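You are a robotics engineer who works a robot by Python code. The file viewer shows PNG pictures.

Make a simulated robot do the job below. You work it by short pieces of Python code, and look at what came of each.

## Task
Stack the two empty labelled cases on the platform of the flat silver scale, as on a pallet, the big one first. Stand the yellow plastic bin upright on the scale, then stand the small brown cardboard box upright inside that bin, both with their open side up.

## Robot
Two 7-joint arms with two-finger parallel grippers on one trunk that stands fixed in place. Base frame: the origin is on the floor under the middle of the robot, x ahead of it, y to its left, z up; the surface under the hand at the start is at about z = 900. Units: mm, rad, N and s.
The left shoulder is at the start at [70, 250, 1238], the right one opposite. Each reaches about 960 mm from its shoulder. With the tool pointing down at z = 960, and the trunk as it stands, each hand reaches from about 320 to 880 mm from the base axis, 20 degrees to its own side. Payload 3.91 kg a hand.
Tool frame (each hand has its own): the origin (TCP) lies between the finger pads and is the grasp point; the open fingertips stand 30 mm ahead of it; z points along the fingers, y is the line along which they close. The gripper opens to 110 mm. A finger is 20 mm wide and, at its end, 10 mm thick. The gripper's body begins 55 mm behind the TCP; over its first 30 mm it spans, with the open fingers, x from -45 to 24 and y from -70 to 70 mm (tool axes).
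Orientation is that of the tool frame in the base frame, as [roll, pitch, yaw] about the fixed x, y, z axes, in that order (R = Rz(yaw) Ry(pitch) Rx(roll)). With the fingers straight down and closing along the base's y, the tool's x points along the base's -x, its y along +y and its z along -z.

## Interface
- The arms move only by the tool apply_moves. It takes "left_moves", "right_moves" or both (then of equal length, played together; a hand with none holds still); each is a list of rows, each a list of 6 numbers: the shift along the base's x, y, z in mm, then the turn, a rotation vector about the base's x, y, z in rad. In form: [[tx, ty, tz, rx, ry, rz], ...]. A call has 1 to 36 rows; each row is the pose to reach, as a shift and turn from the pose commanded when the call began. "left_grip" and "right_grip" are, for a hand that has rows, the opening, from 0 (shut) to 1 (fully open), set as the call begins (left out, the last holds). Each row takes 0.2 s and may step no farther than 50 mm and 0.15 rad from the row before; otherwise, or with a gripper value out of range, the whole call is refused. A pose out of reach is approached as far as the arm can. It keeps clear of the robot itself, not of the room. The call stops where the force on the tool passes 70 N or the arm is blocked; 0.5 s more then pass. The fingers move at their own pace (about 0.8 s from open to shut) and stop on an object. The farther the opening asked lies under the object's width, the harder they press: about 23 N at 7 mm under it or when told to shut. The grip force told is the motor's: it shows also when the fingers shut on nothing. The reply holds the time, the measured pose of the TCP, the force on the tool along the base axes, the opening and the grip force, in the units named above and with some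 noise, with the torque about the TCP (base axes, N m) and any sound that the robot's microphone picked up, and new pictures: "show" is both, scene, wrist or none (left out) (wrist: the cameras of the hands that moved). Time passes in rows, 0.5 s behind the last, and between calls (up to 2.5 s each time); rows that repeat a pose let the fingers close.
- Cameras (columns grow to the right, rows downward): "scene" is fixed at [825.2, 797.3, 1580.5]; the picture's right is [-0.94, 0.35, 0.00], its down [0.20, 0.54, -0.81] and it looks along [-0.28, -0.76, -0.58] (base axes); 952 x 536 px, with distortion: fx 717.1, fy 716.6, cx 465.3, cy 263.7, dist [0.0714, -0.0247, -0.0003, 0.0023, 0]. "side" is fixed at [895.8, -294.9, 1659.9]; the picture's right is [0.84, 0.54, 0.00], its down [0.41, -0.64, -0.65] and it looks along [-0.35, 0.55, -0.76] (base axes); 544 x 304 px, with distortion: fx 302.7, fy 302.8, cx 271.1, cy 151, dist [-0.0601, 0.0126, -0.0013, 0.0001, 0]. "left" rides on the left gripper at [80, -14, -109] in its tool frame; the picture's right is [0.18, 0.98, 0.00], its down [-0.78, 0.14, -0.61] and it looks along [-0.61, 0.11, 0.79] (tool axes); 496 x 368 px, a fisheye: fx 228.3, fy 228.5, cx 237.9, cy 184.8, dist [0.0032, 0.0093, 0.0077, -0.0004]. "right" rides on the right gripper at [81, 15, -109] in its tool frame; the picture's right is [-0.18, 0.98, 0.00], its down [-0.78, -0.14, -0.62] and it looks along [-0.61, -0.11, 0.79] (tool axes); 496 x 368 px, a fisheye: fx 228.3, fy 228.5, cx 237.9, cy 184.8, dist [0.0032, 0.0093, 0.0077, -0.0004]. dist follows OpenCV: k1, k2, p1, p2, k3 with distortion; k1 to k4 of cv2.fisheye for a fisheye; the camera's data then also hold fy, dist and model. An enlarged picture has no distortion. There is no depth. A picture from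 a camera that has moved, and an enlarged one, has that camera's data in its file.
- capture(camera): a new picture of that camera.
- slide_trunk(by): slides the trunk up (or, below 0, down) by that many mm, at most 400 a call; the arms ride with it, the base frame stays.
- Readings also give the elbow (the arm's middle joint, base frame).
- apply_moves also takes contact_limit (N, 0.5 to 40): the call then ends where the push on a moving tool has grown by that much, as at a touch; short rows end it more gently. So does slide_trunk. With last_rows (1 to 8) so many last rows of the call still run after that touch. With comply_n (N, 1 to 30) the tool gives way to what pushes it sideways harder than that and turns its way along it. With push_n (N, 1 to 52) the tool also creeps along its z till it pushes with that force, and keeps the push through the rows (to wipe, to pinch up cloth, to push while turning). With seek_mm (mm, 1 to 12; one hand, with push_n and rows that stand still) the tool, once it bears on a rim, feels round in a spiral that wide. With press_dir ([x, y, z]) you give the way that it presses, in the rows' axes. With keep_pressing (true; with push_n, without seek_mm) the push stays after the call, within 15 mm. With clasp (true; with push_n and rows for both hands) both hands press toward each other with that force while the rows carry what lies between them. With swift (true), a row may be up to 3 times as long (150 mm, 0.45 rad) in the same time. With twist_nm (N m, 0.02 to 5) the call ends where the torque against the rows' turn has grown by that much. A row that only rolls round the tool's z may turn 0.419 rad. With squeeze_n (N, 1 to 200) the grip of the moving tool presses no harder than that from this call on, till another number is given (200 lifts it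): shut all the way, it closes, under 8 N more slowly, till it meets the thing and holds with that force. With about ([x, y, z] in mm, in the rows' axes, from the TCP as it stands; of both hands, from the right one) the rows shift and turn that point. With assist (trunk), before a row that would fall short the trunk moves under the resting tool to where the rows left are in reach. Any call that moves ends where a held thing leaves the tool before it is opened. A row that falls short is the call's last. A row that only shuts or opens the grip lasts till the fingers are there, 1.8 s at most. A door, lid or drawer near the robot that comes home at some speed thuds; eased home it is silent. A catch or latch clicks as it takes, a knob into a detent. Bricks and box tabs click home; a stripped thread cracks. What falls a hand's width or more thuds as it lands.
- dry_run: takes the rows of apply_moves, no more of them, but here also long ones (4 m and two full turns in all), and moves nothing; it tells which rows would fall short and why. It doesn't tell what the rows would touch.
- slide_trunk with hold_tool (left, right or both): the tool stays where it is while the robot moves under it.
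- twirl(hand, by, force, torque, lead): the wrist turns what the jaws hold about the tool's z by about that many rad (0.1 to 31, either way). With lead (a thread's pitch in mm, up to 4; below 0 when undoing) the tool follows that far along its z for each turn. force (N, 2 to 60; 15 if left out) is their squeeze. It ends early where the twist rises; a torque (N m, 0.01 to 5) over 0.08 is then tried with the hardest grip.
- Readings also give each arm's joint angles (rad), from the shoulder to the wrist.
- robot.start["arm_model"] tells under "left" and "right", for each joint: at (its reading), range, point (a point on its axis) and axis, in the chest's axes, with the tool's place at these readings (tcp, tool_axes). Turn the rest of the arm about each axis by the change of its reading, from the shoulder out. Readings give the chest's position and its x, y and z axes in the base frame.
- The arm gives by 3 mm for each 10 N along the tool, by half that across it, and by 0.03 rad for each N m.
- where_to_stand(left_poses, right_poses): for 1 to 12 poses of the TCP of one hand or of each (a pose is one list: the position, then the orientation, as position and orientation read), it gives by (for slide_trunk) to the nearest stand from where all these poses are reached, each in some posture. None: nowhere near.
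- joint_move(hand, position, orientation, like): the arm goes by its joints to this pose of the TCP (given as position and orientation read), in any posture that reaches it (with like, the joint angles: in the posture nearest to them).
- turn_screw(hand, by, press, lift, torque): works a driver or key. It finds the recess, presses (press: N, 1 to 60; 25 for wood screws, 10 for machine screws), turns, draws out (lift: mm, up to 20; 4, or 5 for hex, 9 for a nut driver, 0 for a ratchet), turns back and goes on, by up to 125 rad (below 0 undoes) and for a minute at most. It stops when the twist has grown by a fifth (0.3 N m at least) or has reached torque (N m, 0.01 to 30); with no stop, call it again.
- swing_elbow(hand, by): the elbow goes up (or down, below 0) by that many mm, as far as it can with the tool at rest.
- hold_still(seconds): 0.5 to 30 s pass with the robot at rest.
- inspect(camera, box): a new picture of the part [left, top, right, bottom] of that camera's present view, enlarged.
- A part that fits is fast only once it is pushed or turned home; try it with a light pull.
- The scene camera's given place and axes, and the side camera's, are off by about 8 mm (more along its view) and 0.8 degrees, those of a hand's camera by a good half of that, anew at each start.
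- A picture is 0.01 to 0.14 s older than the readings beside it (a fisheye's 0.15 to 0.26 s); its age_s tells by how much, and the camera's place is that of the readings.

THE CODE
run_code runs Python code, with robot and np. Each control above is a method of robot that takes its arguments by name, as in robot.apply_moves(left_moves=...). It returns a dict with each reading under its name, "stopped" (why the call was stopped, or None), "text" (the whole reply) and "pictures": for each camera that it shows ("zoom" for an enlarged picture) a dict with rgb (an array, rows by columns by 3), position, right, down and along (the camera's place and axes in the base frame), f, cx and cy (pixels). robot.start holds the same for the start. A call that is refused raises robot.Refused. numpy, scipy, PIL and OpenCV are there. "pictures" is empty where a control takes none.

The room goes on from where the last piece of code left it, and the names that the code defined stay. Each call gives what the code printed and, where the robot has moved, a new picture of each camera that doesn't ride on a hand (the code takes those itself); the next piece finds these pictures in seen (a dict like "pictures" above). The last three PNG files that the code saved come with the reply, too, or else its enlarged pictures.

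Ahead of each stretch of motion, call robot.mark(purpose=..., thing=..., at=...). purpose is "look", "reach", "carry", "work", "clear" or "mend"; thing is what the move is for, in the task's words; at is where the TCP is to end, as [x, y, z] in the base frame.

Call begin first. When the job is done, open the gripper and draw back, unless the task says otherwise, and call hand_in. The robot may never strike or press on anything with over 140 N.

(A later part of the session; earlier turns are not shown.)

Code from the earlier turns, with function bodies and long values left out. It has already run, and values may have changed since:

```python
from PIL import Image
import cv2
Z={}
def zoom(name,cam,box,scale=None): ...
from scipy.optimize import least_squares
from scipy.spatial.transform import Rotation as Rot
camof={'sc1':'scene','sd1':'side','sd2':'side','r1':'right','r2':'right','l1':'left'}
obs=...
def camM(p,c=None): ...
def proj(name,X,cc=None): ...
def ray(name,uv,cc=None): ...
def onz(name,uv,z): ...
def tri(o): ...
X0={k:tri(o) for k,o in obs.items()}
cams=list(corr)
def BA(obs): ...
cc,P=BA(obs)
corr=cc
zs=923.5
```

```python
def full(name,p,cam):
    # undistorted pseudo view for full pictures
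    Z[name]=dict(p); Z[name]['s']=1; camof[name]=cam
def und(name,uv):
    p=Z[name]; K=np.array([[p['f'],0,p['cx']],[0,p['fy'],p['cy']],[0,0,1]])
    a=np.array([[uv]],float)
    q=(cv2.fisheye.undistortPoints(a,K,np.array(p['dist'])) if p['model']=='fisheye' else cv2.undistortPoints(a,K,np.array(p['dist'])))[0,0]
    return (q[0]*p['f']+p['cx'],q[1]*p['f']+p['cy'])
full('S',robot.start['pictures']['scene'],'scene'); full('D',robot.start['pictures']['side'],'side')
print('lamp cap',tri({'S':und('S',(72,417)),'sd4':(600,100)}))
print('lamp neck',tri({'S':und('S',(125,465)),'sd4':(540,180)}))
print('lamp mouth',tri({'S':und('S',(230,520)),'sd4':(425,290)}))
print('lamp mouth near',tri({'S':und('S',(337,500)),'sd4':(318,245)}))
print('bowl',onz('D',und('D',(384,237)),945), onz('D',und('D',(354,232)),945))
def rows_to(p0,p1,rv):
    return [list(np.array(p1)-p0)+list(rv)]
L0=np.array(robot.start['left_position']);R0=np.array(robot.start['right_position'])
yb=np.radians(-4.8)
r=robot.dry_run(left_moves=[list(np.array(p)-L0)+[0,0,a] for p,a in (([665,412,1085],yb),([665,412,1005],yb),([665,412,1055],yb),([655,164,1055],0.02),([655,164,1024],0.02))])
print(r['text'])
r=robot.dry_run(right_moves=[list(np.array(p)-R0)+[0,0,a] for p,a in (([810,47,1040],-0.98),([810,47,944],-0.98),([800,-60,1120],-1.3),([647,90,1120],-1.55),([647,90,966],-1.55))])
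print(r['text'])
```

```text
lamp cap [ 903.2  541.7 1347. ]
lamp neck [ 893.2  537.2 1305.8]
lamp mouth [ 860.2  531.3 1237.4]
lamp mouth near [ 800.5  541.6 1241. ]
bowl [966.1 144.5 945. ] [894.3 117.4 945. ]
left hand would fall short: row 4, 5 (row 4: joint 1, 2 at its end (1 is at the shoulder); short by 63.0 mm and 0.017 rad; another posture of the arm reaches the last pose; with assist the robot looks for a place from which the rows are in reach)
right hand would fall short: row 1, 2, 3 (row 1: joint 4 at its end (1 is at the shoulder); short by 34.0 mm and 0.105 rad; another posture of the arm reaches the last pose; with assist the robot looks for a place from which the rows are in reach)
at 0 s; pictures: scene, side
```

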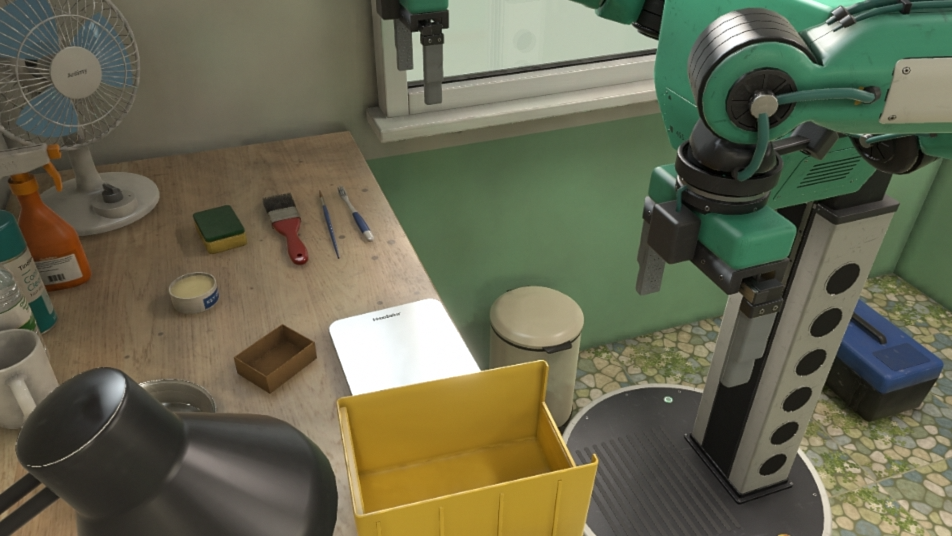

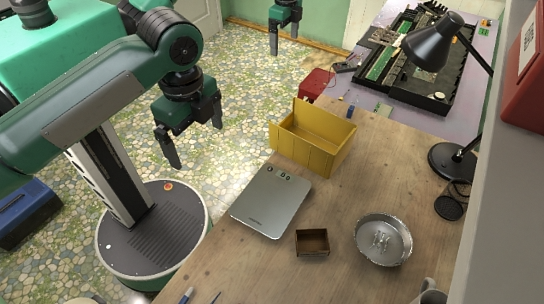

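```python
AM=robot.start['arm_model']; CP=np.array(robot.start['chest position']); CA=np.array(robot.start['chest axes']).T
def fk(h,q,dz=0,allp=False):
    m=AM[h]; R=np.eye(3); t=np.zeros(3); pts=[]
    for i in range(7):
        a=np.array(m['axis'][i]);a/=np.linalg.norm(a);p=np.array(m['point'][i])
        pts.append(R@p+t)
        Ri=Rot.from_rotvec(a*(q[i]-m['at'][i])).as_matrix()
        t=R@(p-Ri@p)+t; R=R@Ri
    T=CA@(R@np.array(m['tcp'])+t)+CP+[0,0,dz]; O=CA@R@np.array(m['tool_axes']).T
    if allp: return T,O,np.array(pts)@CA.T+CP+[0,0,dz]
    return T,O
np.set_printoptions(precision=2,suppress=True)
for h in AM:
    T,O,pts=fk(h,AM[h]['at'],allp=True); print(T,O,pts)
    q=list(AM[h]['at'])
    for q4 in (0.035,0.2,0.4,0.6,0.8):
        q[3]=q4; pts=fk(h,q,allp=True)[2]; print(q4,np.linalg.norm(pts[5]-pts[1]))
Rdown=np.diag([-1.,1,-1])
def Rz(a): return Rot.from_rotvec([0,0,a]).as_matrix()
def ik(h,p,O,q0,dz=0,w=0.5):
    lo,hi=np.array(AM[h]['range']).T
    def f(q):
        T,R=fk(h,q,dz); return np.r_[T-p,300*Rot.from_matrix(R@O.T).as_rotvec(),w*(q-q0)]
    s=least_squares(f,np.clip(q0,lo+1e-3,hi-1e-3),bounds=(lo,hi))
    return s.x,np.linalg.norm(s.fun[:6])
def rpy(O): return list(Rot.from_matrix(O).as_euler('xyz'))
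for p,a in (([665,412,1085],yb),([665,412,1005],yb),([655,164,1055],0.02),([655,164,1024],0.02)):
    for q0 in (AM['left']['at'],[1.5,0.6,1.2,1.3,1.3,-1.5,1.0]):
        q,e=ik('left',np.array(p),Rz(a)@Rdown,np.array(q0)); print(p,q,round(e,1),fk('left',q,allp=True)[2][3])
print(robot.where_to_stand(right_poses=[[810,47,944]+rpy(Rz(-0.98)@Rdown)])['text'])
print(robot.where_to_stand(left_poses=[[810,47,944]+rpy(Rz(-0.98)@Rdown)])['text'])
```

```text
[ 487.04  437.68 1218.29] [[-1. -0.  0.]
 [-0.  1.  0.]
 [-0.  0. -1.]] [[  69.3   175.1  1238.84]
 [  69.3   250.7  1238.84]
 [  88.2   355.37 1294.24]
 [ 151.68  595.54 1425.  ]
 [ 264.88  555.45 1425.94]
 [ 486.42  437.52 1408.3 ]
 [ 486.62  437.55 1353.3 ]]
0.035 770.5318159178998
0.2 770.1012805760598
0.4 762.5698717475764
0.6 747.4311085875044
0.8 724.8369770461031
[ 571.21  -41.76 1267.22] [[-1.  0.  0.]
 [ 0.  1.  0.]
 [-0.  0. -1.]] [[  69.3  -173.7  1238.79]
 [  69.3  -249.3  1238.79]
 [ 176.92 -291.16 1271.76]
 [ 433.52 -370.05 1353.64]
 [ 489.45 -270.3  1390.41]
 [ 570.79  -41.81 1457.22]
 [ 570.9   -41.78 1402.22]]
0.035 770.6303824570192
0.2 770.2004699548519
0.4 762.6689104262507
0.6 747.5290089749167
0.8 724.9327725314682
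[665, 412, 1085] [-0.97  2.41  0.62  1.39  2.13 -1.2   0.25] 0.0 [ 329.6   509.58 1398.79]
[665, 412, 1085] [ 1.13  0.77 -0.72  1.39  1.13 -2.01  0.29] 0.0 [ 343.23  520.32 1126.47]
[665, 412, 1005] [-1.1   2.41  0.61  1.38  2.09 -1.07  0.26] 0.0 [ 349.48  507.95 1364.05]
[665, 412, 1005] [ 0.89  0.65 -0.47  1.38  0.87 -2.01  0.18] 0.0 [ 332.11  486.88 1050.4 ]
[655, 164, 1055] [-1.15  2.57  1.    1.62  1.92 -1.18  0.9 ] 36.6 [ 388.51  454.46 1369.01]
[655, 164, 1055] [ 1.14  0.42 -0.88  1.5   1.1  -2.01  0.85] 0.0 [ 412.07  401.42 1096.89]
[655, 164, 1024] [-1.15  2.57  0.93  1.65  1.91 -1.09  0.91] 45.8 [ 388.58  455.1  1367.85]
[655, 164, 1024] [ 1.06  0.4  -0.82  1.49  1.01 -2.01  0.8 ] 0.0 [ 402.42  392.11 1067.39]
by: None
by: None
at 0 s; pictures: scene, side
```

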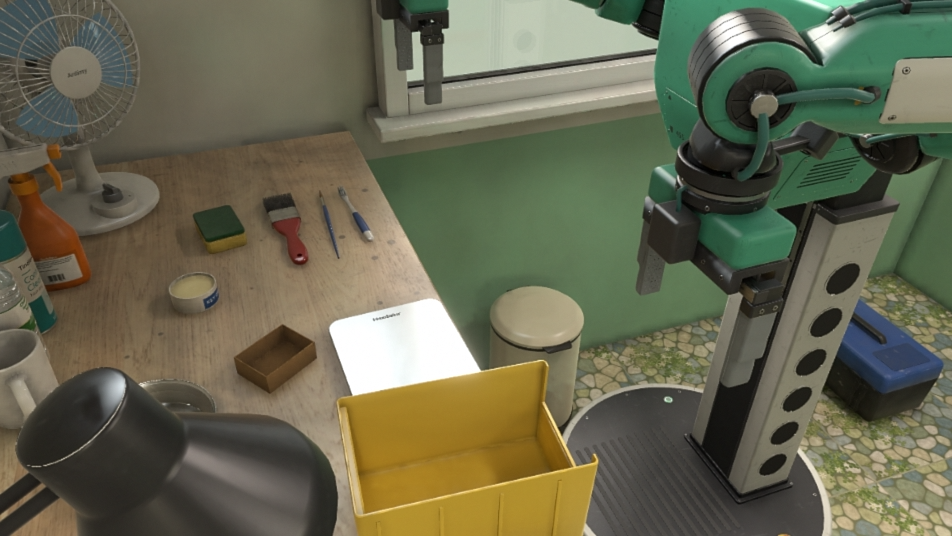

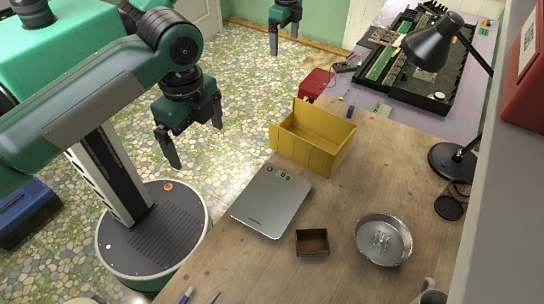

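```python
q0=np.array(AM['left']['at'])
tgt=np.array([655,412,1110]);O=Rz(yb)@Rdown
np.set_printoptions(precision=2,suppress=True,linewidth=200)
for seed in ([1.1,0.77,-0.72,1.39,1.13,-2,0.29],[1.35,0.8,-1.1,1.39,1.3,-1.85,0.29],[1.6,0.8,-1.6,1.39,1.6,-1.6,0.29],[1.9,0.8,-2,1.39,1.8,-1.4,0.29]):
    q1,e=ik('left',tgt,O,np.array(seed)); print('q1',q1,e,'elbow',fk('left',q1,allp=True)[2][3])
    for s in np.linspace(0,1,7):
        T,R,pts=fk('left',q0+(q1-q0)*s,allp=True); print('   ',T.round(0),R[:,2],pts[5].round(0),pts[3].round(0))
def onplane(name,uv,ax,val):
    o,d=ray(name,uv); return o+d*(val-o[ax])/d[ax]
# left hand in sc3
for nm,uv,ax,val in (('tip -y finger inner +x',(410,352),1,384.1),('tip -y inner -x',(450,347),1,384.1),('tip +y outer +x',(555,514),2,1184.8),('tip +y outer -x',(597,506),2,1184.8),
   ('rail end bottom +x',(566,355),2,1214.8+55),('rail end top +x',(575,312),0,492.5+22),('rail other end top',(425,185),0,492.5+22),('rail other bottom',(419,222),2,1214.8+55)):
    print(nm,onplane('sc3',uv,ax,val)-L0)
for nm,uv,ax,val in (('tip',(519,569),2,1234.3),('tip2',(666,423),2,1234.3),('rail bottom -y +x',(494,451),2,1264.3+55),('rail bottom +y +x',(666,305),2,1264.3+55)):
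    print(nm,onplane('sd5',uv,ax,val)-R0)
```

```text
q1 [ 1.2   0.82 -0.8   1.42  1.22 -2.01  0.34] 0.00040429859770467616 elbow [ 338.65  533.38 1149.94]
    [ 487.  438. 1218.] [ 0.  0. -1.] [ 486.  438. 1408.] [ 152.  596. 1425.]
    [ 469.  537. 1210.] [ 0.07 -0.03 -1.  ] [ 455.  543. 1399.] [  98.  631. 1360.]
    [ 460.  593. 1167.] [ 0.09 -0.09 -0.99] [ 443.  611. 1355.] [  82.  649. 1278.]
    [ 480.  601. 1113.] [ 0.07 -0.16 -0.98] [ 466.  631. 1300.] [ 109.  647. 1201.]
    [ 529.  565. 1074.] [ 0.03 -0.19 -0.98] [ 522.  601. 1260.] [ 171.  627. 1145.]
    [ 593.  497. 1071.] [-0.01 -0.14 -0.99] [ 594.  524. 1259.] [ 254.  588. 1127.]
    [ 655.  412. 1110.] [ 0. -0. -1.] [ 655.  412. 1300.] [ 339.  533. 1150.]
q1 [ 1.35  0.89 -1.05  1.42  1.37 -1.88  0.38] 0.00017971608375638826 elbow [ 329.66  550.95 1189.63]
    [ 487.  438. 1218.] [ 0.  0. -1.] [ 486.  438. 1408.] [ 152.  596. 1425.]
    [ 467.  536. 1207.] [ 0.07 -0.05 -1.  ] [ 454.  545. 1397.] [  95.  630. 1364.]
    [ 459.  589. 1162.] [ 0.09 -0.13 -0.99] [ 442.  613. 1349.] [  79.  648. 1286.]
    [ 481.  592. 1106.] [ 0.07 -0.2  -0.98] [ 467.  631. 1292.] [ 105.  649. 1213.]
    [ 531.  552. 1069.] [ 0.03 -0.23 -0.97] [ 526.  597. 1254.] [ 168.  632. 1165.]
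    [ 595.  487. 1069.] [-0.01 -0.17 -0.99] [ 597.  519. 1256.] [ 249.  599. 1156.]
    [ 655.  412. 1110.] [ 0. -0. -1.] [ 655.  412. 1300.] [ 330.  551. 1190.]
q1 [ 1.68  0.94 -1.57  1.42  1.62 -1.66  0.39] 0.00019878046885639128 elbow [ 318.45  563.11 1264.89]
    [ 487.  438. 1218.] [ 0.  0. -1.] [ 486.  438. 1408.] [ 152.  596. 1425.]
    [ 463.  538. 1200.] [ 0.07 -0.09 -0.99] [ 451.  554. 1389.] [  88.  630. 1367.]
    [ 456.  582. 1145.] [ 0.09 -0.21 -0.97] [ 439.  621. 1330.] [  72.  648. 1291.]
    [ 485.  571. 1086.] [ 0.07 -0.31 -0.95] [ 471.  629. 1266.] [ 104.  649. 1223.]
    [ 539.  521. 1053.] [ 0.02 -0.33 -0.94] [ 536.  583. 1232.] [ 172.  635. 1189.]
    [ 601.  458. 1060.] [-0.03 -0.23 -0.97] [ 605.  502. 1245.] [ 252.  605. 1203.]
    [ 655.  412. 1110.] [ 0. -0. -1.] [ 655.  412. 1300.] [ 318.  563. 1265.]
q1 [ 1.96  0.91 -2.01  1.42  1.82 -1.48  0.36] 0.00016067957313949726 elbow [ 314.12  554.41 1329.27]
    [ 487.  438. 1218.] [ 0.  0. -1.] [ 486.  438. 1408.] [ 152.  596. 1425.]
    [ 460.  539. 1190.] [ 0.07 -0.13 -0.99] [ 447.  564. 1378.] [  83.  631. 1364.]
    [ 457.  571. 1123.] [ 0.09 -0.3  -0.95] [ 439.  627. 1304.] [  69.  649. 1283.]
    [ 493.  540. 1060.] [ 0.06 -0.42 -0.91] [ 481.  619. 1232.] [ 112.  648. 1218.]
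    [ 551.  476. 1032.] [-0.01 -0.43 -0.9 ] [ 552.  557. 1204.] [ 189.  631. 1200.]
    [ 608.  421. 1048.] [-0.05 -0.28 -0.96] [ 617.  475. 1230.] [ 268.  598. 1239.]
    [ 655.  412. 1110.] [ 0. -0. -1.] [ 655.  412. 1300.] [ 314.  554. 1329.]
tip -y finger inner +x [ 12.92 -55.   -19.75]
tip -y inner -x [-11.16 -55.   -22.76]
tip +y outer +x [  5.43  58.14 -30.  ]
tip +y outer -x [-15.4  60.3 -30. ]
rail end bottom +x [14.7  48.74 55.  ]
rail end top +x [22.   54.62 82.5 ]
rail other end top [ 22.   -54.31  79.89]
rail other bottom [ 16.84 -60.97  55.  ]
tip [  6.21 -54.45 -30.  ]
tip2 [  4.56  61.67 -30.  ]
rail bottom -y +x [ 15.29 -52.24  55.  ]
rail bottom +y +x [17.02 62.91 55.  ]
at 0 s; pictures: none, as the robot has not moved
```

```python
from scipy.spatial.transform import Slerp
from scipy.interpolate import PchipInterpolator
def Ry(a): return Rot.from_rotvec([0,a,0]).as_matrix()
cmd={h:[np.array(robot.start[h+'_position'],float),Rot.from_euler('xyz',robot.start[h+'_orientation']).as_matrix()] for h in ('left','right')}
def path_rows(h,pts,O,step=36,blend=30,rot_span=(0,1),nmin=2):
    p0,O0=cmd[h]; W=[p0]+[np.array(p,float) for p in pts]
    dense=[W[0]]
    for i in range(1,len(W)-1):
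        a,b,c=W[i-1],W[i],W[i+1]
        r1=min(blend,np.linalg.norm(a-b)*(0.8 if i==1 else 0.5)); r2=min(blend,np.linalg.norm(c-b)*(0.8 if i==len(W)-2 else 0.5))
        u=b+(a-b)/np.linalg.norm(a-b)*r1; v=b+(c-b)/np.linalg.norm(c-b)*r2
        for t in np.linspace(0,1,15): dense.append((1-t)**2*u+2*t*(1-t)*b+t*t*v)
    dense.append(W[-1]); dense=np.array(dense)
    s=np.r_[0,np.cumsum(np.linalg.norm(np.diff(dense,axis=0),axis=1)+1e-9)]
    rv=Rot.from_matrix(O@O0.T).as_rotvec()
    n=max(nmin,int(np.ceil(1.5*s[-1]/step)),int(np.ceil(1.5*np.linalg.norm(rv)/(rot_span[1]-rot_span[0])/0.12)))
    rows=[]
    for t in np.arange(1,n+1)/n:
        e=3*t*t-2*t**3
        p=np.array([np.interp(e*s[-1],s,dense[:,k]) for k in range(3)])
        f=np.clip((e-rot_span[0])/(rot_span[1]-rot_span[0]),0,1)
        rows.append([float(x) for x in np.r_[p-p0,rv*f]])
    return rows
def show(r,h):
    print('t',r['time'],'stopped',r['stopped'],*[f"{k}={r[h+'_'+k]}" for k in ('position','orientation','force','moment','grip_width','gripper_force','joint angles','elbow')],'chest',r['chest position'],sep='\n  ')
    for k in r:
        if 'sound' in k or 'heard' in k: print(k,r[k])
def go(h,pts,O=None,grip=None,step=36,blend=30,rot_span=(0,1),hold=0,nmin=2,**kw):
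    if O is None: O=cmd[h][1]
    rows=path_rows(h,pts,O,step,blend,rot_span,nmin); rows+=[rows[-1]]*hold
    a={h+'_moves':rows}
    if grip is not None: a[h+'_grip']=grip
    r=robot.apply_moves(**a,**kw)
    if r['stopped'] is None: cmd[h]=[np.array(pts[-1],float),O]
    else: cmd[h]=[np.array(r[h+'_position'],float),Rot.from_euler('xyz',r[h+'_orientation']).as_matrix()]
    show(r,h); return r
th=np.radians(20); ab=np.radians(34)
Ob=Rz(ab)@Ry(-th)@Rdown
ub=np.array([np.cos(ab),np.sin(ab),0])
gb=np.array([810,47,941.])-8*ub
pre=gb-75*Ob[:,2]
rows=path_rows('right',[pre],Ob)
rv=rows[-1][3:]
Op=Rz(0.02)@Ry(-th)@Rdown; rvp=list(Rot.from_matrix(Op@cmd['right'][1].T).as_rotvec())
extra=[list(gb-R0)+rv,list(gb+[-10,-7,60]-R0)+rv,list(np.array([690,-120,1110])-R0)+rvp,list(np.array([645,90,1120])-R0)+rvp,list(np.array([645,90,963])-R0)+rvp]
print(len(rows),pre,robot.dry_run(right_moves=rows+extra)['text'])
for tg in ([630,415,1150],[620,415,1170]):
    q1,e=ik('left',np.array(tg),Rz(yb)@Rdown,np.array([1.5,1,-1.15,1.5,1.45,-1.85,0.4])); print(q1,e)
    print([fk('left',q0+(q1-q0)*s)[0].round(0).tolist() for s in np.linspace(0,1,9)])
```

```text
14 [ 782.1    28.18 1011.48] every row is in reach
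[ 1.48  0.96 -1.17  1.49  1.49 -1.89  0.42] 6.660887143570198e-05
[[487.0, 438.0, 1218.0], [469.0, 512.0, 1216.0], [454.0, 561.0, 1193.0], [454.0, 583.0, 1158.0], [472.0, 579.0, 1123.0], [506.0, 552.0, 1099.0], [548.0, 511.0, 1095.0], [592.0, 463.0, 1112.0], [630.0, 415.0, 1150.0]]
[ 1.51  0.97 -1.16  1.51  1.51 -1.93  0.44] 0.00010302178331841573
[[487.0, 438.0, 1218.0], [467.0, 510.0, 1218.0], [452.0, 559.0, 1197.0], [451.0, 580.0, 1165.0], [469.0, 575.0, 1132.0], [501.0, 549.0, 1112.0], [542.0, 509.0, 1110.0], [584.0, 462.0, 1129.0], [620.0, 415.0, 1170.0]]
at 0 s; pictures: scene, side
```

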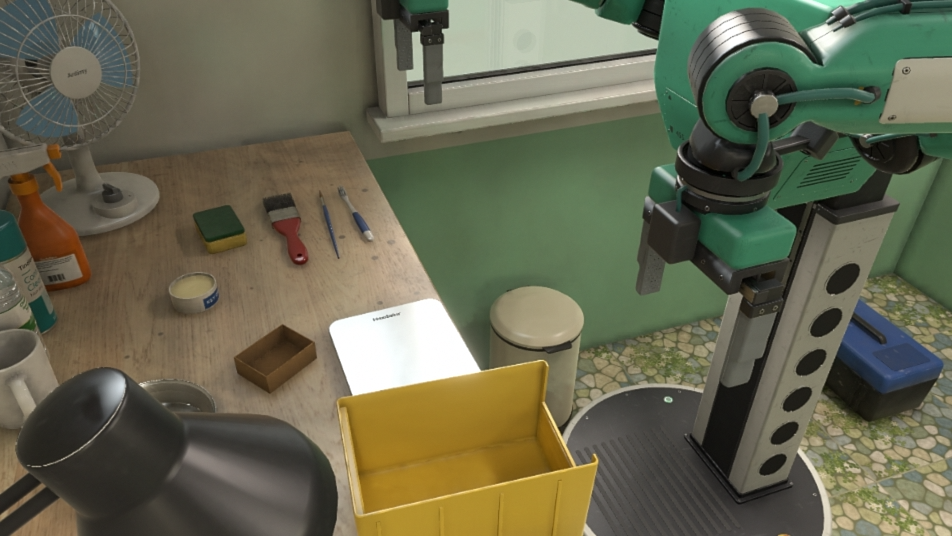

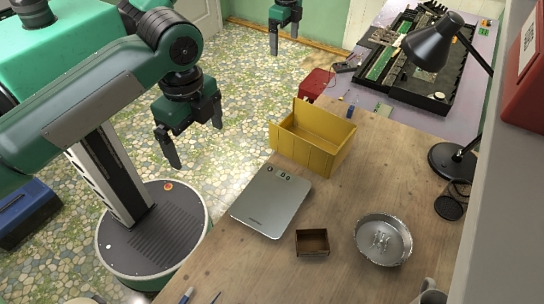

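```python
robot.mark(purpose='reach',thing='small brown cardboard box',at=[float(x) for x in gb])
r=go('right',[pre],Ob,grip=0.85,step=42)
c=robot.capture(camera='right'); full('RF',c['pictures']['right'],'right')
Image.fromarray(Z['RF']['rgb']).resize((992,736),Image.LANCZOS).save('right.png')
zoom('r4','right',[170,50,320,190]); camof['r4']='right'
zoom('sc4','scene',[200,220,400,410]); camof['sc4']='scene'
```

```text
t
  3.5
  stopped
  None
  position=[781.1, 27.6, 1012.4]
  orientation=[3.138, 0.352, -2.549]
  force=[0.6, 0.3, 0.9]
  moment=[0.03, -0.02, -0.01]
  grip_width=94.0
  gripper_force=0.1
  joint angles=[1.518, 0.129, -1.602, 0.998, -1.696, 1.169, -2.84]
  elbow=[468.8, -279.6, 1215.2]
  chest
  [4.2, 2.6, 1238.3]
r4 (496, 496, 3) {'position': array([ 677.8,  -24.5, 1088.1]), 'right': array([-0.41,  0.91,  0.06]), 'down': array([0.51, 0.17, 0.85]), 'along': array([ 0.76,  0.38, -0.53]), 'f': 639.2, 'cx': 222.4, 'cy': 464.4, 'age_s': 0.25, 's': 2}
sc4 (537, 952, 3) {'position': array([ 825.2,  797.3, 1580.5]), 'right': array([-0.94,  0.35,  0.  ]), 'down': array([ 0.2 ,  0.54, -0.81]), 'along': array([-0.28, -0.76, -0.58]), 'f': 2029.0, 'cx': 940.8, 'cy': 123.5, 'age_s': 0.043, 's': 1}
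at 4 s; pictures: scene, side, right.png, r4.png, sc4.png
```

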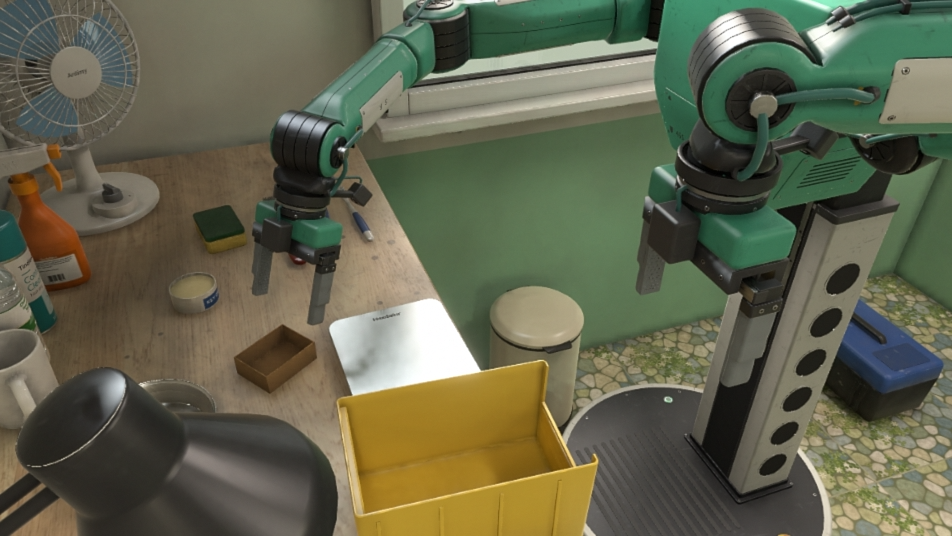

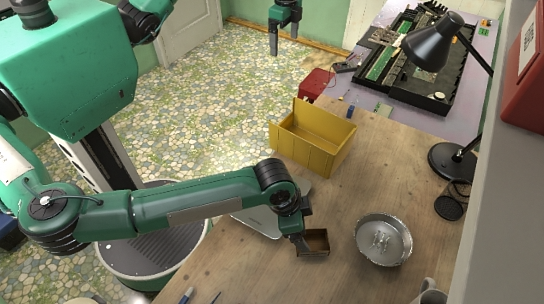

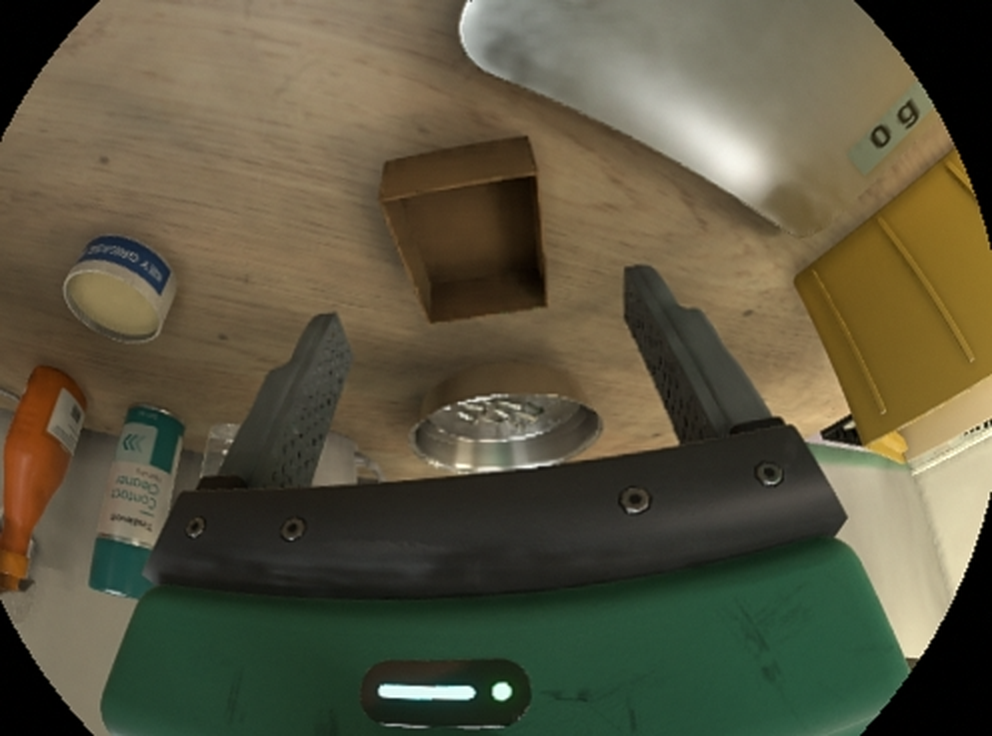

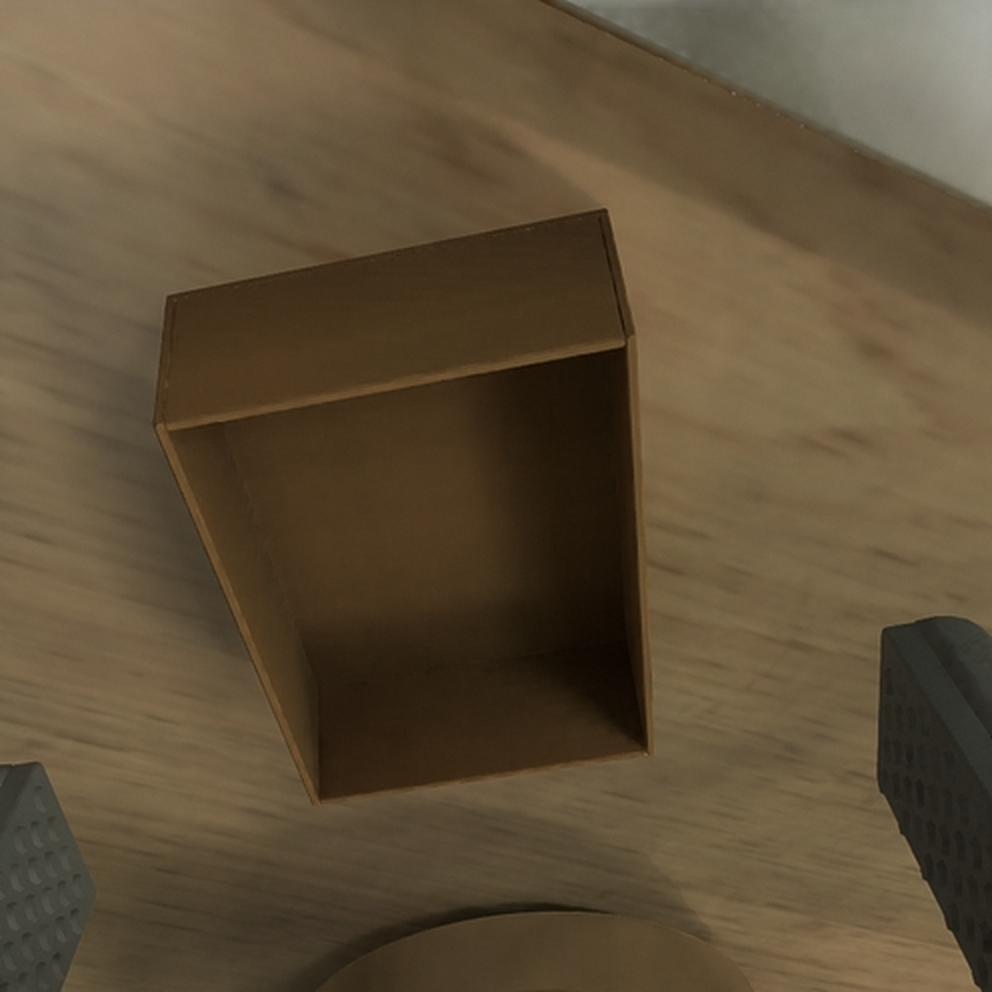

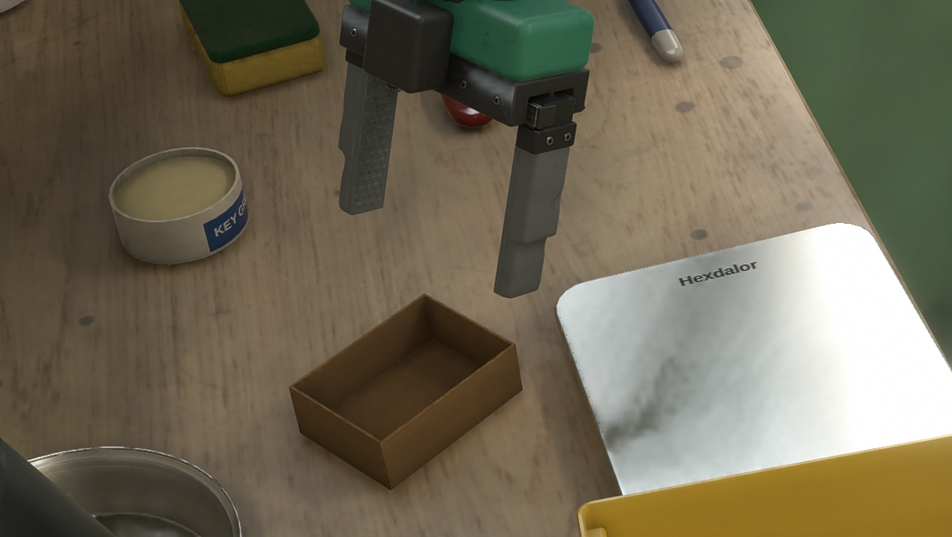

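```python
obs['b1'].update(r4=(635,335),sc4=(516,343))
obs['b2'].update(r4=(654,755),sc4=(381,443))
obs['b3'].update(r4=(314,805),sc4=(289,388))
obs['b4'].update(r4=(154,423),sc4=(425,294))
obs['b1b'].update(r4=(607,208),sc4=(522,389))
obs['b4b'].update(r4=(167,296))
obs['b1']['r2']=(293,765)
obs['k3']['RF']=und('RF',(748/2,313/2))
cc,P=BA(obs); corr=cc
np.set_printoptions(precision=1,suppress=True,linewidth=200)
for c in cams: print(c,cc[c][:3],np.degrees(cc[c][3:]))
for k in obs: print(k,P[k],{n:(proj(n,P[k],cc)[0]-uv).round(1).tolist() for n,uv in obs[k].items()})
T=np.array(r['right_position']);O=Rot.from_euler('xyz',r['right_orientation']).as_matrix()
tips=np.array([[10,47,30],[-10,47,30],[10,-47,30],[-10,-47,30]])@O.T+T
print(proj('r4',tips),proj('sc4',tips))
print(np.mean([P[k] for k in('b1','b2','b3','b4')],0), np.degrees(np.arctan2(*(P['b2']+P['b3']-P['b1']-P['b4'])[1::-1])))
```

```text
scene [2.  1.  0.8] [-0.  -0.1  0.3]
side [ 1.5 -1.9 -3.7] [-0.3 -0.6 -0.5]
left [-4.1  2.2  2.9] [ 0.9  0.2 -0. ]
right [ 0.2 -0.9 11.8] [-0.2  0.3  0.2]
A [ 533.5  275.2 1028.6] {'sc1': [-4.6, -0.1], 'sd1': [-1.9, 0.7], 'r1': [2.7, 3.1], 'l1': [0.3, -0.7]}
B [ 764.5  254.9 1028.3] {'sc1': [0.2, -0.2], 'sd1': [0.3, -1.0], 'r1': [-1.4, 0.2]}
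C [ 777.5  402.1 1028.8] {'sc1': [0.4, 0.2], 'sd1': [0.2, 0.6]}
D [ 546.4  420.6 1028.4] {'sc1': [0.5, 0.1], 'sd1': [1.2, 2.3], 'r1': [0.4, -1.5], 'l1': [-0.5, 0.4]}
k1 [589.  -43.9 904.5] {'sd2': [-0.5, -0.1], 'r2': [0.2, 0.3]}
k2 [648.8 -39.4 904.6] {'sd2': [-0.7, 0.3], 'r2': [0.5, 0.5], 'sc1': [0.6, 0.2]}
k3 [803.7 259.9 904.5] {'sd2': [-0.2, -0.1], 'r2': [-0.0, 0.2], 'RF': [0.2, 0.2]}
T [593.7 190.3 924. ] {'sd2': [-0.3, -0.5], 'sd1': [-0.6, -0.6], 'r2': [-0.6, 0.2], 'l1': [0.4, 0.3]}
d1 [618.5 202.6 923.1] {'r2': [-0.0, -0.4], 'sd2': [1.1, -0.8], 'l1': [-0.6, 0.2]}
d2 [619.  179.4 923.3] {'r2': [0.4, 0.5], 'sd2': [0.3, -0.2], 'l1': [-0.3, -0.4]}
d3 [677.7 180.3 924. ] {'r2': [-0.1, -1.0], 'sd2': [1.3, 1.1], 'l1': [0.1, -0.1]}
d4 [677.4 203.5 924.1] {'r2': [-1.3, -3.0], 'sd2': [1.3, 0.1], 'l1': [0.3, 0.5]}
b1 [759.8  48.7 934.2] {'r2': [0.1, 0.2], 'sd2': [1.4, 1.3], 'sc1': [-0.1, -1.0], 'r4': [0.3, -0.4], 'sc4': [-0.2, 0.4]}
b2 [828.9  94.8 934.1] {'r2': [1.4, 0.2], 'sd2': [-1.1, 0.0], 'sc1': [-0.9, 0.4], 'r4': [-0.3, -0.3], 'sc4': [-0.0, 0.0]}
b3 [864.2  42.8 933.3] {'r2': [-1.0, 2.5], 'sd2': [-0.5, -0.7], 'r4': [0.3, -0.1], 'sc4': [-0.3, -0.2]}
b4 [794.8  -3.5 933.6] {'r2': [-1.3, -0.5], 'sd2': [1.7, -0.8], 'sc1': [0.1, -0.3], 'r4': [0.0, 0.0], 'sc4': [0.0, -0.4]}
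b1b [759.8  48.9 904.9] {'r2': [-0.3, -0.2], 'sc1': [0.3, 1.2], 'r4': [-0.2, 0.2], 'sc4': [1.0, 0.2]}
b4b [795.   -3.4 904.5] {'r2': [-0.0, -1.1], 'sd2': [-1.0, 0.6], 'r4': [0.1, 0.5]}
H [672.5  17.5 923.2] {'r2': [0.3, 0.5], 'sd2': [-0.6, -0.3], 'sc1': [-0.1, -0.4]}
Bb [761.8 258.8 907. ] {'r2': [-0.0, -0.0], 'sd2': [0.6, -0.4], 'sd1': [-0.5, 0.3]}
tc [560.1 633.5 904.4] {'sd1': [-0.5, -0.6], 'r1': [0.0, 0.6]}
bat [707.3 560.6 953. ] {'sd1': [0.1, -0.4], 'r1': [-0.3, -0.1]}
[[860.9 616. ]
 [858.1 773. ]
 [ 40.4 749.2]
 [ 99.  885.7]] [[520.8 289.5]
 [488.7 299.5]
 [380.6 214.9]
 [347.6 223.2]]
[812.   45.7 933.8] 33.70817917526437
at 4 s; pictures: none, as the robot has not moved
```

```python
gb=np.array([812.3,45.3,942.5])-8*ub
robot.mark(purpose='reach',thing='small brown cardboard box',at=[float(x) for x in gb])
r=go('right',[gb],Ob,step=22)
r=robot.apply_moves(right_moves=[[0]*6],right_grip=0,squeeze_n=7); show(r,'right'); print(r['text'])
grasp_box=(np.array(r['right_position']),Rot.from_euler('xyz',r['right_orientation']).as_matrix())
zoom('r5','right',[160,80,330,230]); camof['r5']='right'
zoom('sc5','scene',[210,280,360,410]); camof['sc5']='scene'
```

```text
t
  5.0
  stopped
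  None
  position=[803.6, 39.1, 941.3]
  orientation=[3.137, 0.35, -2.549]
  force=[-0.4, 0.7, 0.3]
  moment=[-0.02, -0.02, -0.01]
  grip_width=94.0
  gripper_force=0.1
  joint angles=[1.421, 0.019, -1.616, 0.771, -1.705, 1.079, -2.953]
  elbow=[468.0, -238.0, 1176.0]
  chest
  [5.0, 3.0, 1237.4]
t
  7.6
  stopped
  None
  position=[804.0, 39.2, 941.7]
  orientation=[-3.141, 0.347, -2.546]
  force=[0.6, 0.6, 0.4]
  moment=[0.04, -0.02, 0.04]
  grip_width=62.7
  gripper_force=6.0
  joint angles=[1.422, 0.016, -1.618, 0.764, -1.703, 1.082, -2.957]
  elbow=[469.4, -234.8, 1178.7]
  chest
  [4.9, 3.0, 1237.4]
time: 7.6
left_position: [492.2, 438.8, 1214.6]
left_orientation: [-3.14, -0.003, -3.141]
left_force: [-0.3, -0.1, 0.4]
left_mean force: [-0.03, -0.05, -0.07]
left_moment: [0.03, -0.01, -0.02]
left_grip_width: 110.1
left_gripper_force: 0.1
left_joint angles: [-0.326, 2.08, 0.456, 1.881, 2.053, -1.499, 0.492]
left_elbow: [151.6, 595.7, 1424.7]
right_position: [804.0, 39.2, 941.7]
right_orientation: [-3.141, 0.347, -2.546]
right_force: [0.6, 0.6, 0.4]
right_mean force: [-0.08, 0.07, 0.1]
right_moment: [0.04, -0.02, 0.04]
right_grip_width: 62.7
right_gripper_force: 6.0
right_joint angles: [1.422, 0.016, -1.618, 0.764, -1.703, 1.082, -2.957]
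right_elbow: [469.4, -234.8, 1178.7]
right joints allow a turn about the tool's z of: [5.934, 0.0]
trunk travel left (down, up): [-673.0, 267.0]
chest position: [4.9, 3.0, 1237.4]
chest axes: [[1.0, 0.0, -0.0039], [0.0, 1.0, -0.0018], [0.0039, 0.0018, 1.0]]
r5 (496, 496, 3) {'position': array([ 702.1,  -12.3, 1017.5]), 'right': array([-0.4,  0.9,  0.1]), 'down': array([0.5, 0.2, 0.8]), 'along': array([ 0.8,  0.4, -0.5]), 'f': 588.1, 'cx': 225.1, 'cy': 339.3, 'age_s': 0.249, 's': 2}
sc5 (537, 952, 3) {'position': array([ 825.2,  797.3, 1580.5]), 'right': array([-0.9,  0.3,  0. ]), 'down': array([ 0.2,  0.5, -0.8]), 'along': array([-0.3, -0.8, -0.6]), 'f': 2968.2, 'cx': 1218.4, 'cy': -67.3, 'age_s': 0.043, 's': 1}
at 8 s; pictures: scene, side, r5.png, sc5.png
```

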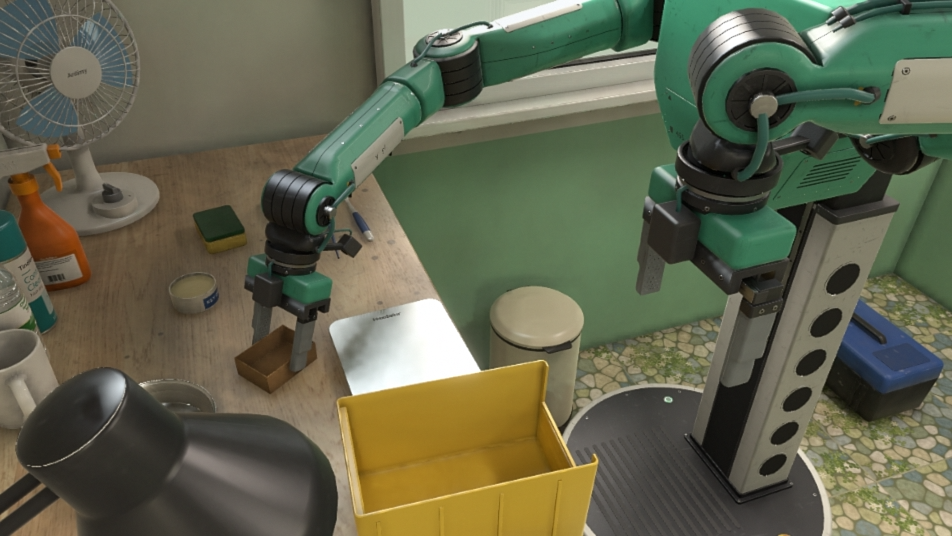

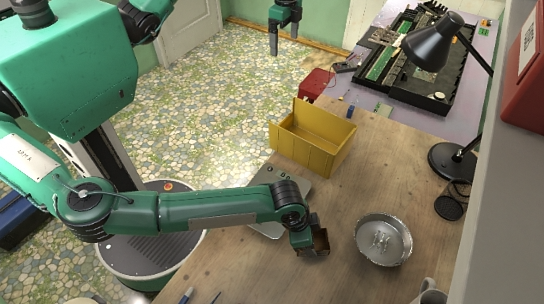

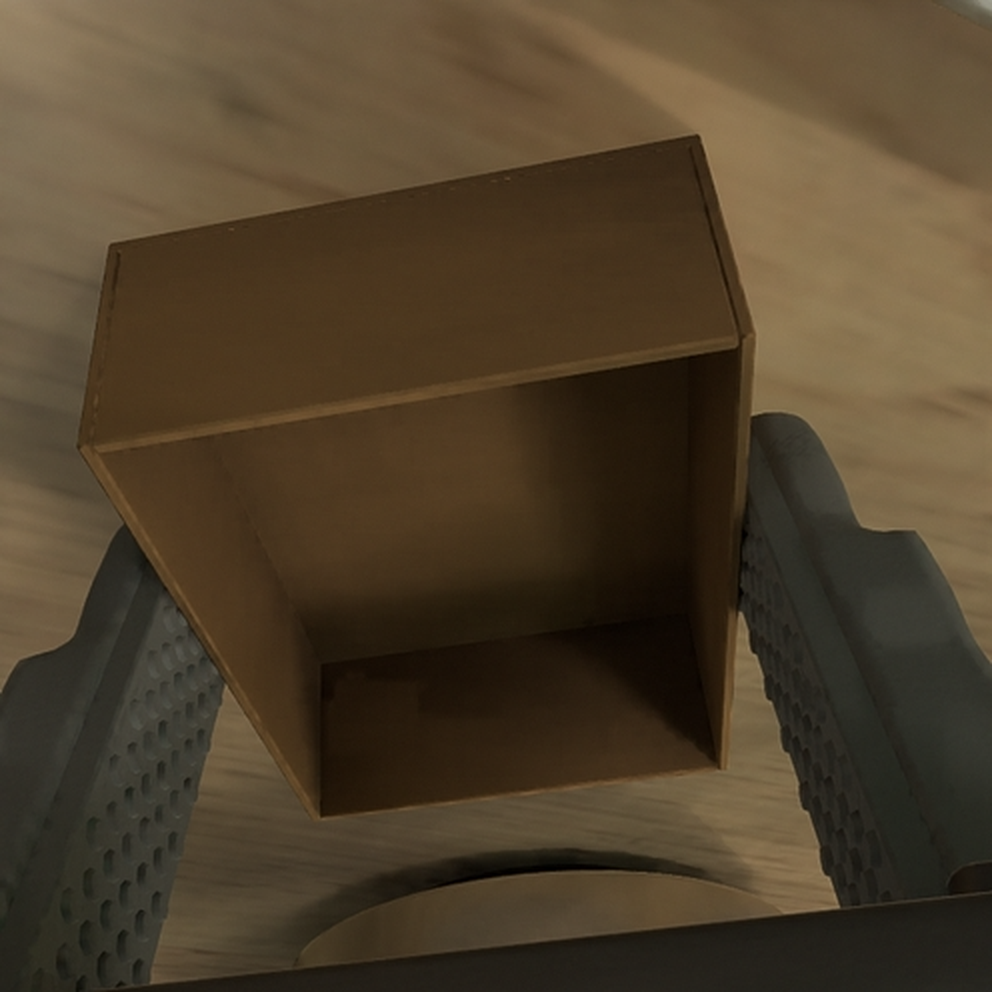

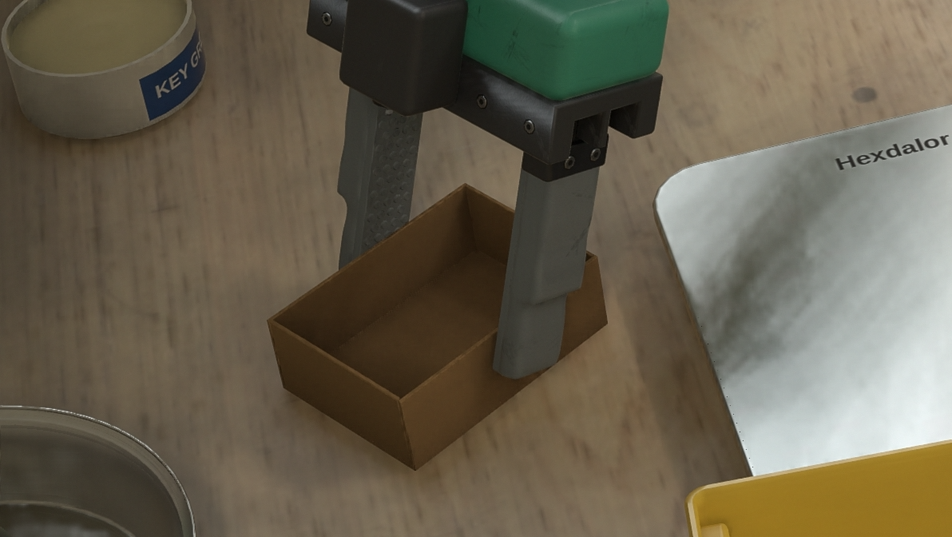

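```python
wait=np.array([665,-125,1115.])
pts=[gb+[-8,-10,70],wait]
d=robot.dry_run(right_moves=path_rows('right',pts,Op,38,45,(0.05,1)))['text']; print(d)
if 'every row' in d:
    robot.mark(purpose='carry',thing='small brown cardboard box',at=list(map(float,wait)))
    r=go('right',pts,Op,step=38,blend=45,rot_span=(0.05,1))
    zoom('r6','right',[160,80,330,230]); camof['r6']='right'
    c=robot.capture(camera='right'); full('RF2',c['pictures']['right'],'right')
    Image.fromarray(Z['RF2']['rgb']).resize((992,736),Image.LANCZOS).save('right.png')
```

```text
every row is in reach
t
  10.3
  stopped
  stopped in row 12 (right hand): the held thing left the tool; the commanded pose is now the measured one
  position=[663.1, -126.3, 1115.7]
  orientation=[3.14, 0.353, -3.116]
  force=[0.3, 0.4, -0.3]
  moment=[0.01, 0.01, 0.0]
  grip_width=52.6
  gripper_force=0.0
  joint angles=[1.716, 0.579, -1.614, 1.695, -1.765, 1.424, -2.033]
  elbow=[411.3, -454.4, 1286.9]
  chest
  [4.3, 0.9, 1237.9]
heard thud
r6 (496, 496, 3) {'position': array([ 549.6, -115.5, 1191.7]), 'right': array([0.1, 1. , 0.1]), 'down': array([ 0.5, -0.1,  0.8]), 'along': array([ 0.8, -0.1, -0.5]), 'f': 588.1, 'cx': 225.1, 'cy': 339.3, 'age_s': 0.227, 's': 2}
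at 12 s; pictures: scene, side, r6.png, right.png
```

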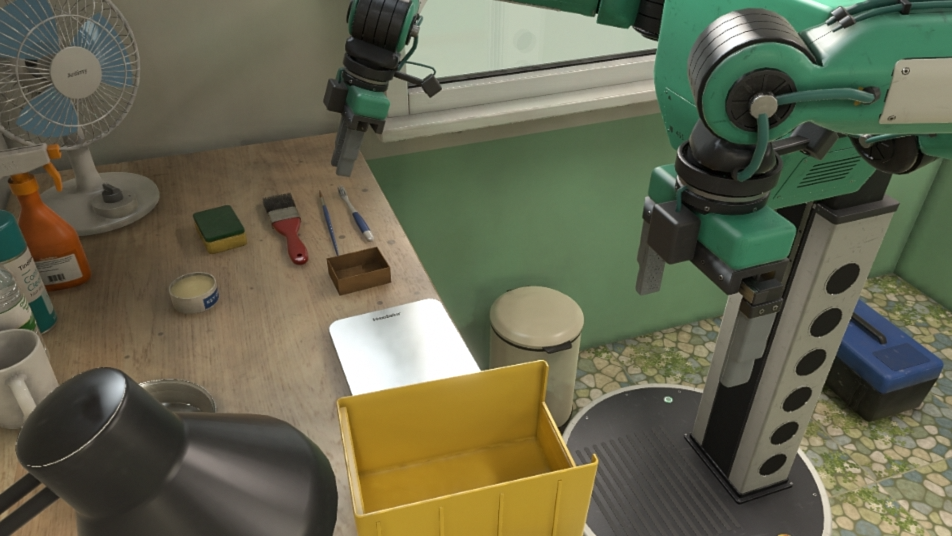

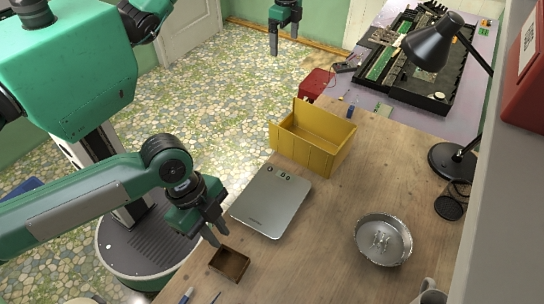

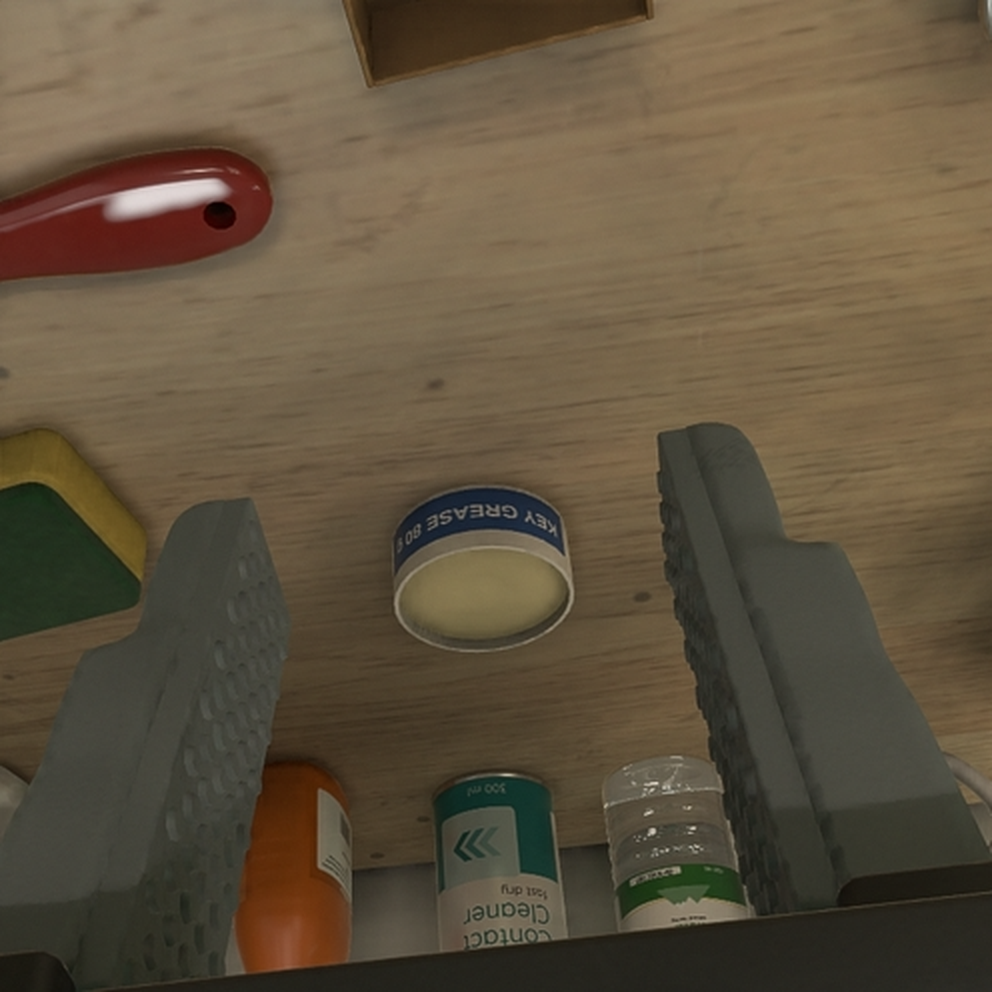

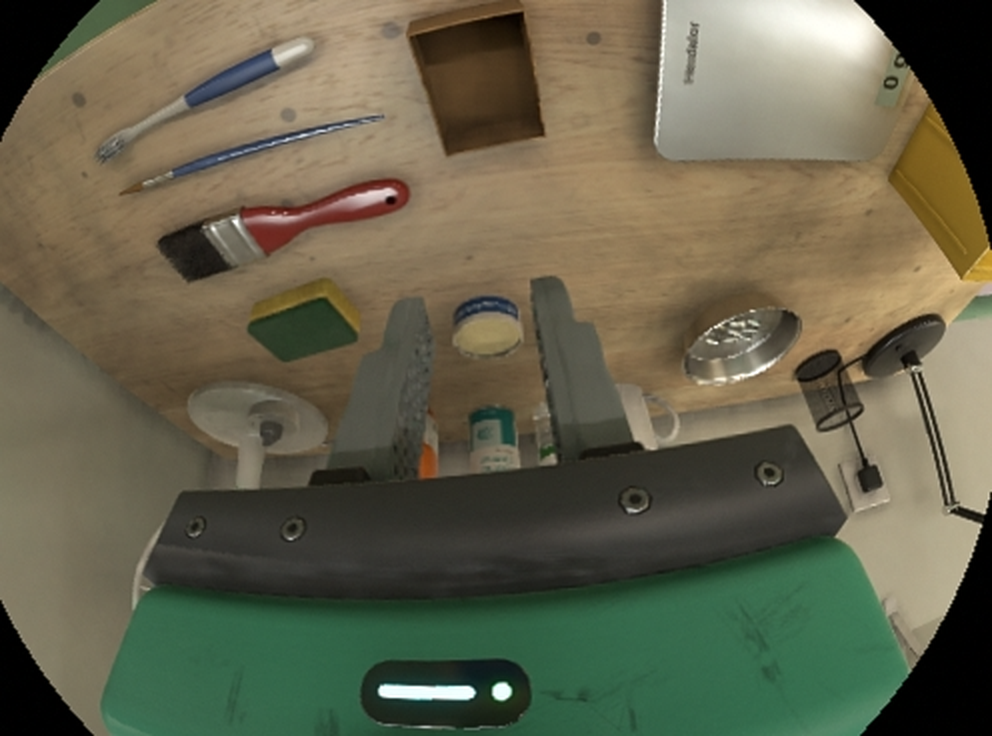

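```python
print(r['text'])
zoom('r7','right',[185,0,295,95]); camof['r7']='right'
zoom('sc7','scene',[300,225,420,305]); camof['sc7']='scene'
zoom('sd7','side',[195,235,265,292]); camof['sd7']='side'
```

```text
time: 10.3
left_position: [490.8, 438.1, 1214.1]
left_orientation: [-3.14, -0.003, -3.141]
left_force: [0.4, -1.3, -0.2]
left_moment: [-0.05, 0.01, -0.01]
left_grip_width: 110.1
left_gripper_force: 0.1
left_joint angles: [-0.328, 2.08, 0.454, 1.878, 2.053, -1.499, 0.489]
left_elbow: [151.6, 595.7, 1424.7]
right_position: [663.1, -126.3, 1115.7]
right_orientation: [3.14, 0.353, -3.116]
right_force: [0.3, 0.4, -0.3]
right_moment: [0.01, 0.01, 0.0]
right_grip_width: 52.6
right_gripper_force: 0.0
right_joint angles: [1.716, 0.579, -1.614, 1.695, -1.765, 1.424, -2.033]
right_elbow: [411.3, -454.4, 1286.9]
right joints allow a turn about the tool's z of: [5.236, -0.873]
trunk travel left (down, up): [-673.0, 267.0]
chest position: [4.3, 0.9, 1237.9]
chest axes: [[1.0, 0.0, -0.0034], [0.0, 1.0, -0.0008], [0.0034, 0.0008, 1.0]]
heard: thud
stopped in row 12 (right hand): the held thing left the tool; the commanded pose is now the measured one
r7 (496, 496, 3) {'position': array([ 549.2, -115.5, 1192. ]), 'right': array([0.1, 1. , 0.1]), 'down': array([ 0.5, -0.1,  0.8]), 'along': array([ 0.8, -0.1, -0.5]), 'f': 764.4, 'cx': 238.1, 'cy': 812.3, 'age_s': 0.251, 's': 2}
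sc7 (537, 952, 3) {'position': array([ 825.2,  797.3, 1580.5]), 'right': array([-0.9,  0.3,  0. ]), 'down': array([ 0.2,  0.5, -0.8]), 'along': array([-0.3, -0.8, -0.6]), 'f': 4812.1, 'cx': 1181.4, 'cy': 259.5, 'age_s': 0.044, 's': 1}
sd7 (307, 544, 3) {'position': array([ 895.8, -294.9, 1659.9]), 'right': array([0.8, 0.5, 0. ]), 'down': array([ 0.4, -0.6, -0.7]), 'along': array([-0.4,  0.6, -0.8]), 'f': 1571.4, 'cx': 488.8, 'cy': -438.4, 'age_s': 0.03, 's': 2}
at 13 s; pictures: r7.png, sc7.png, sd7.png
```

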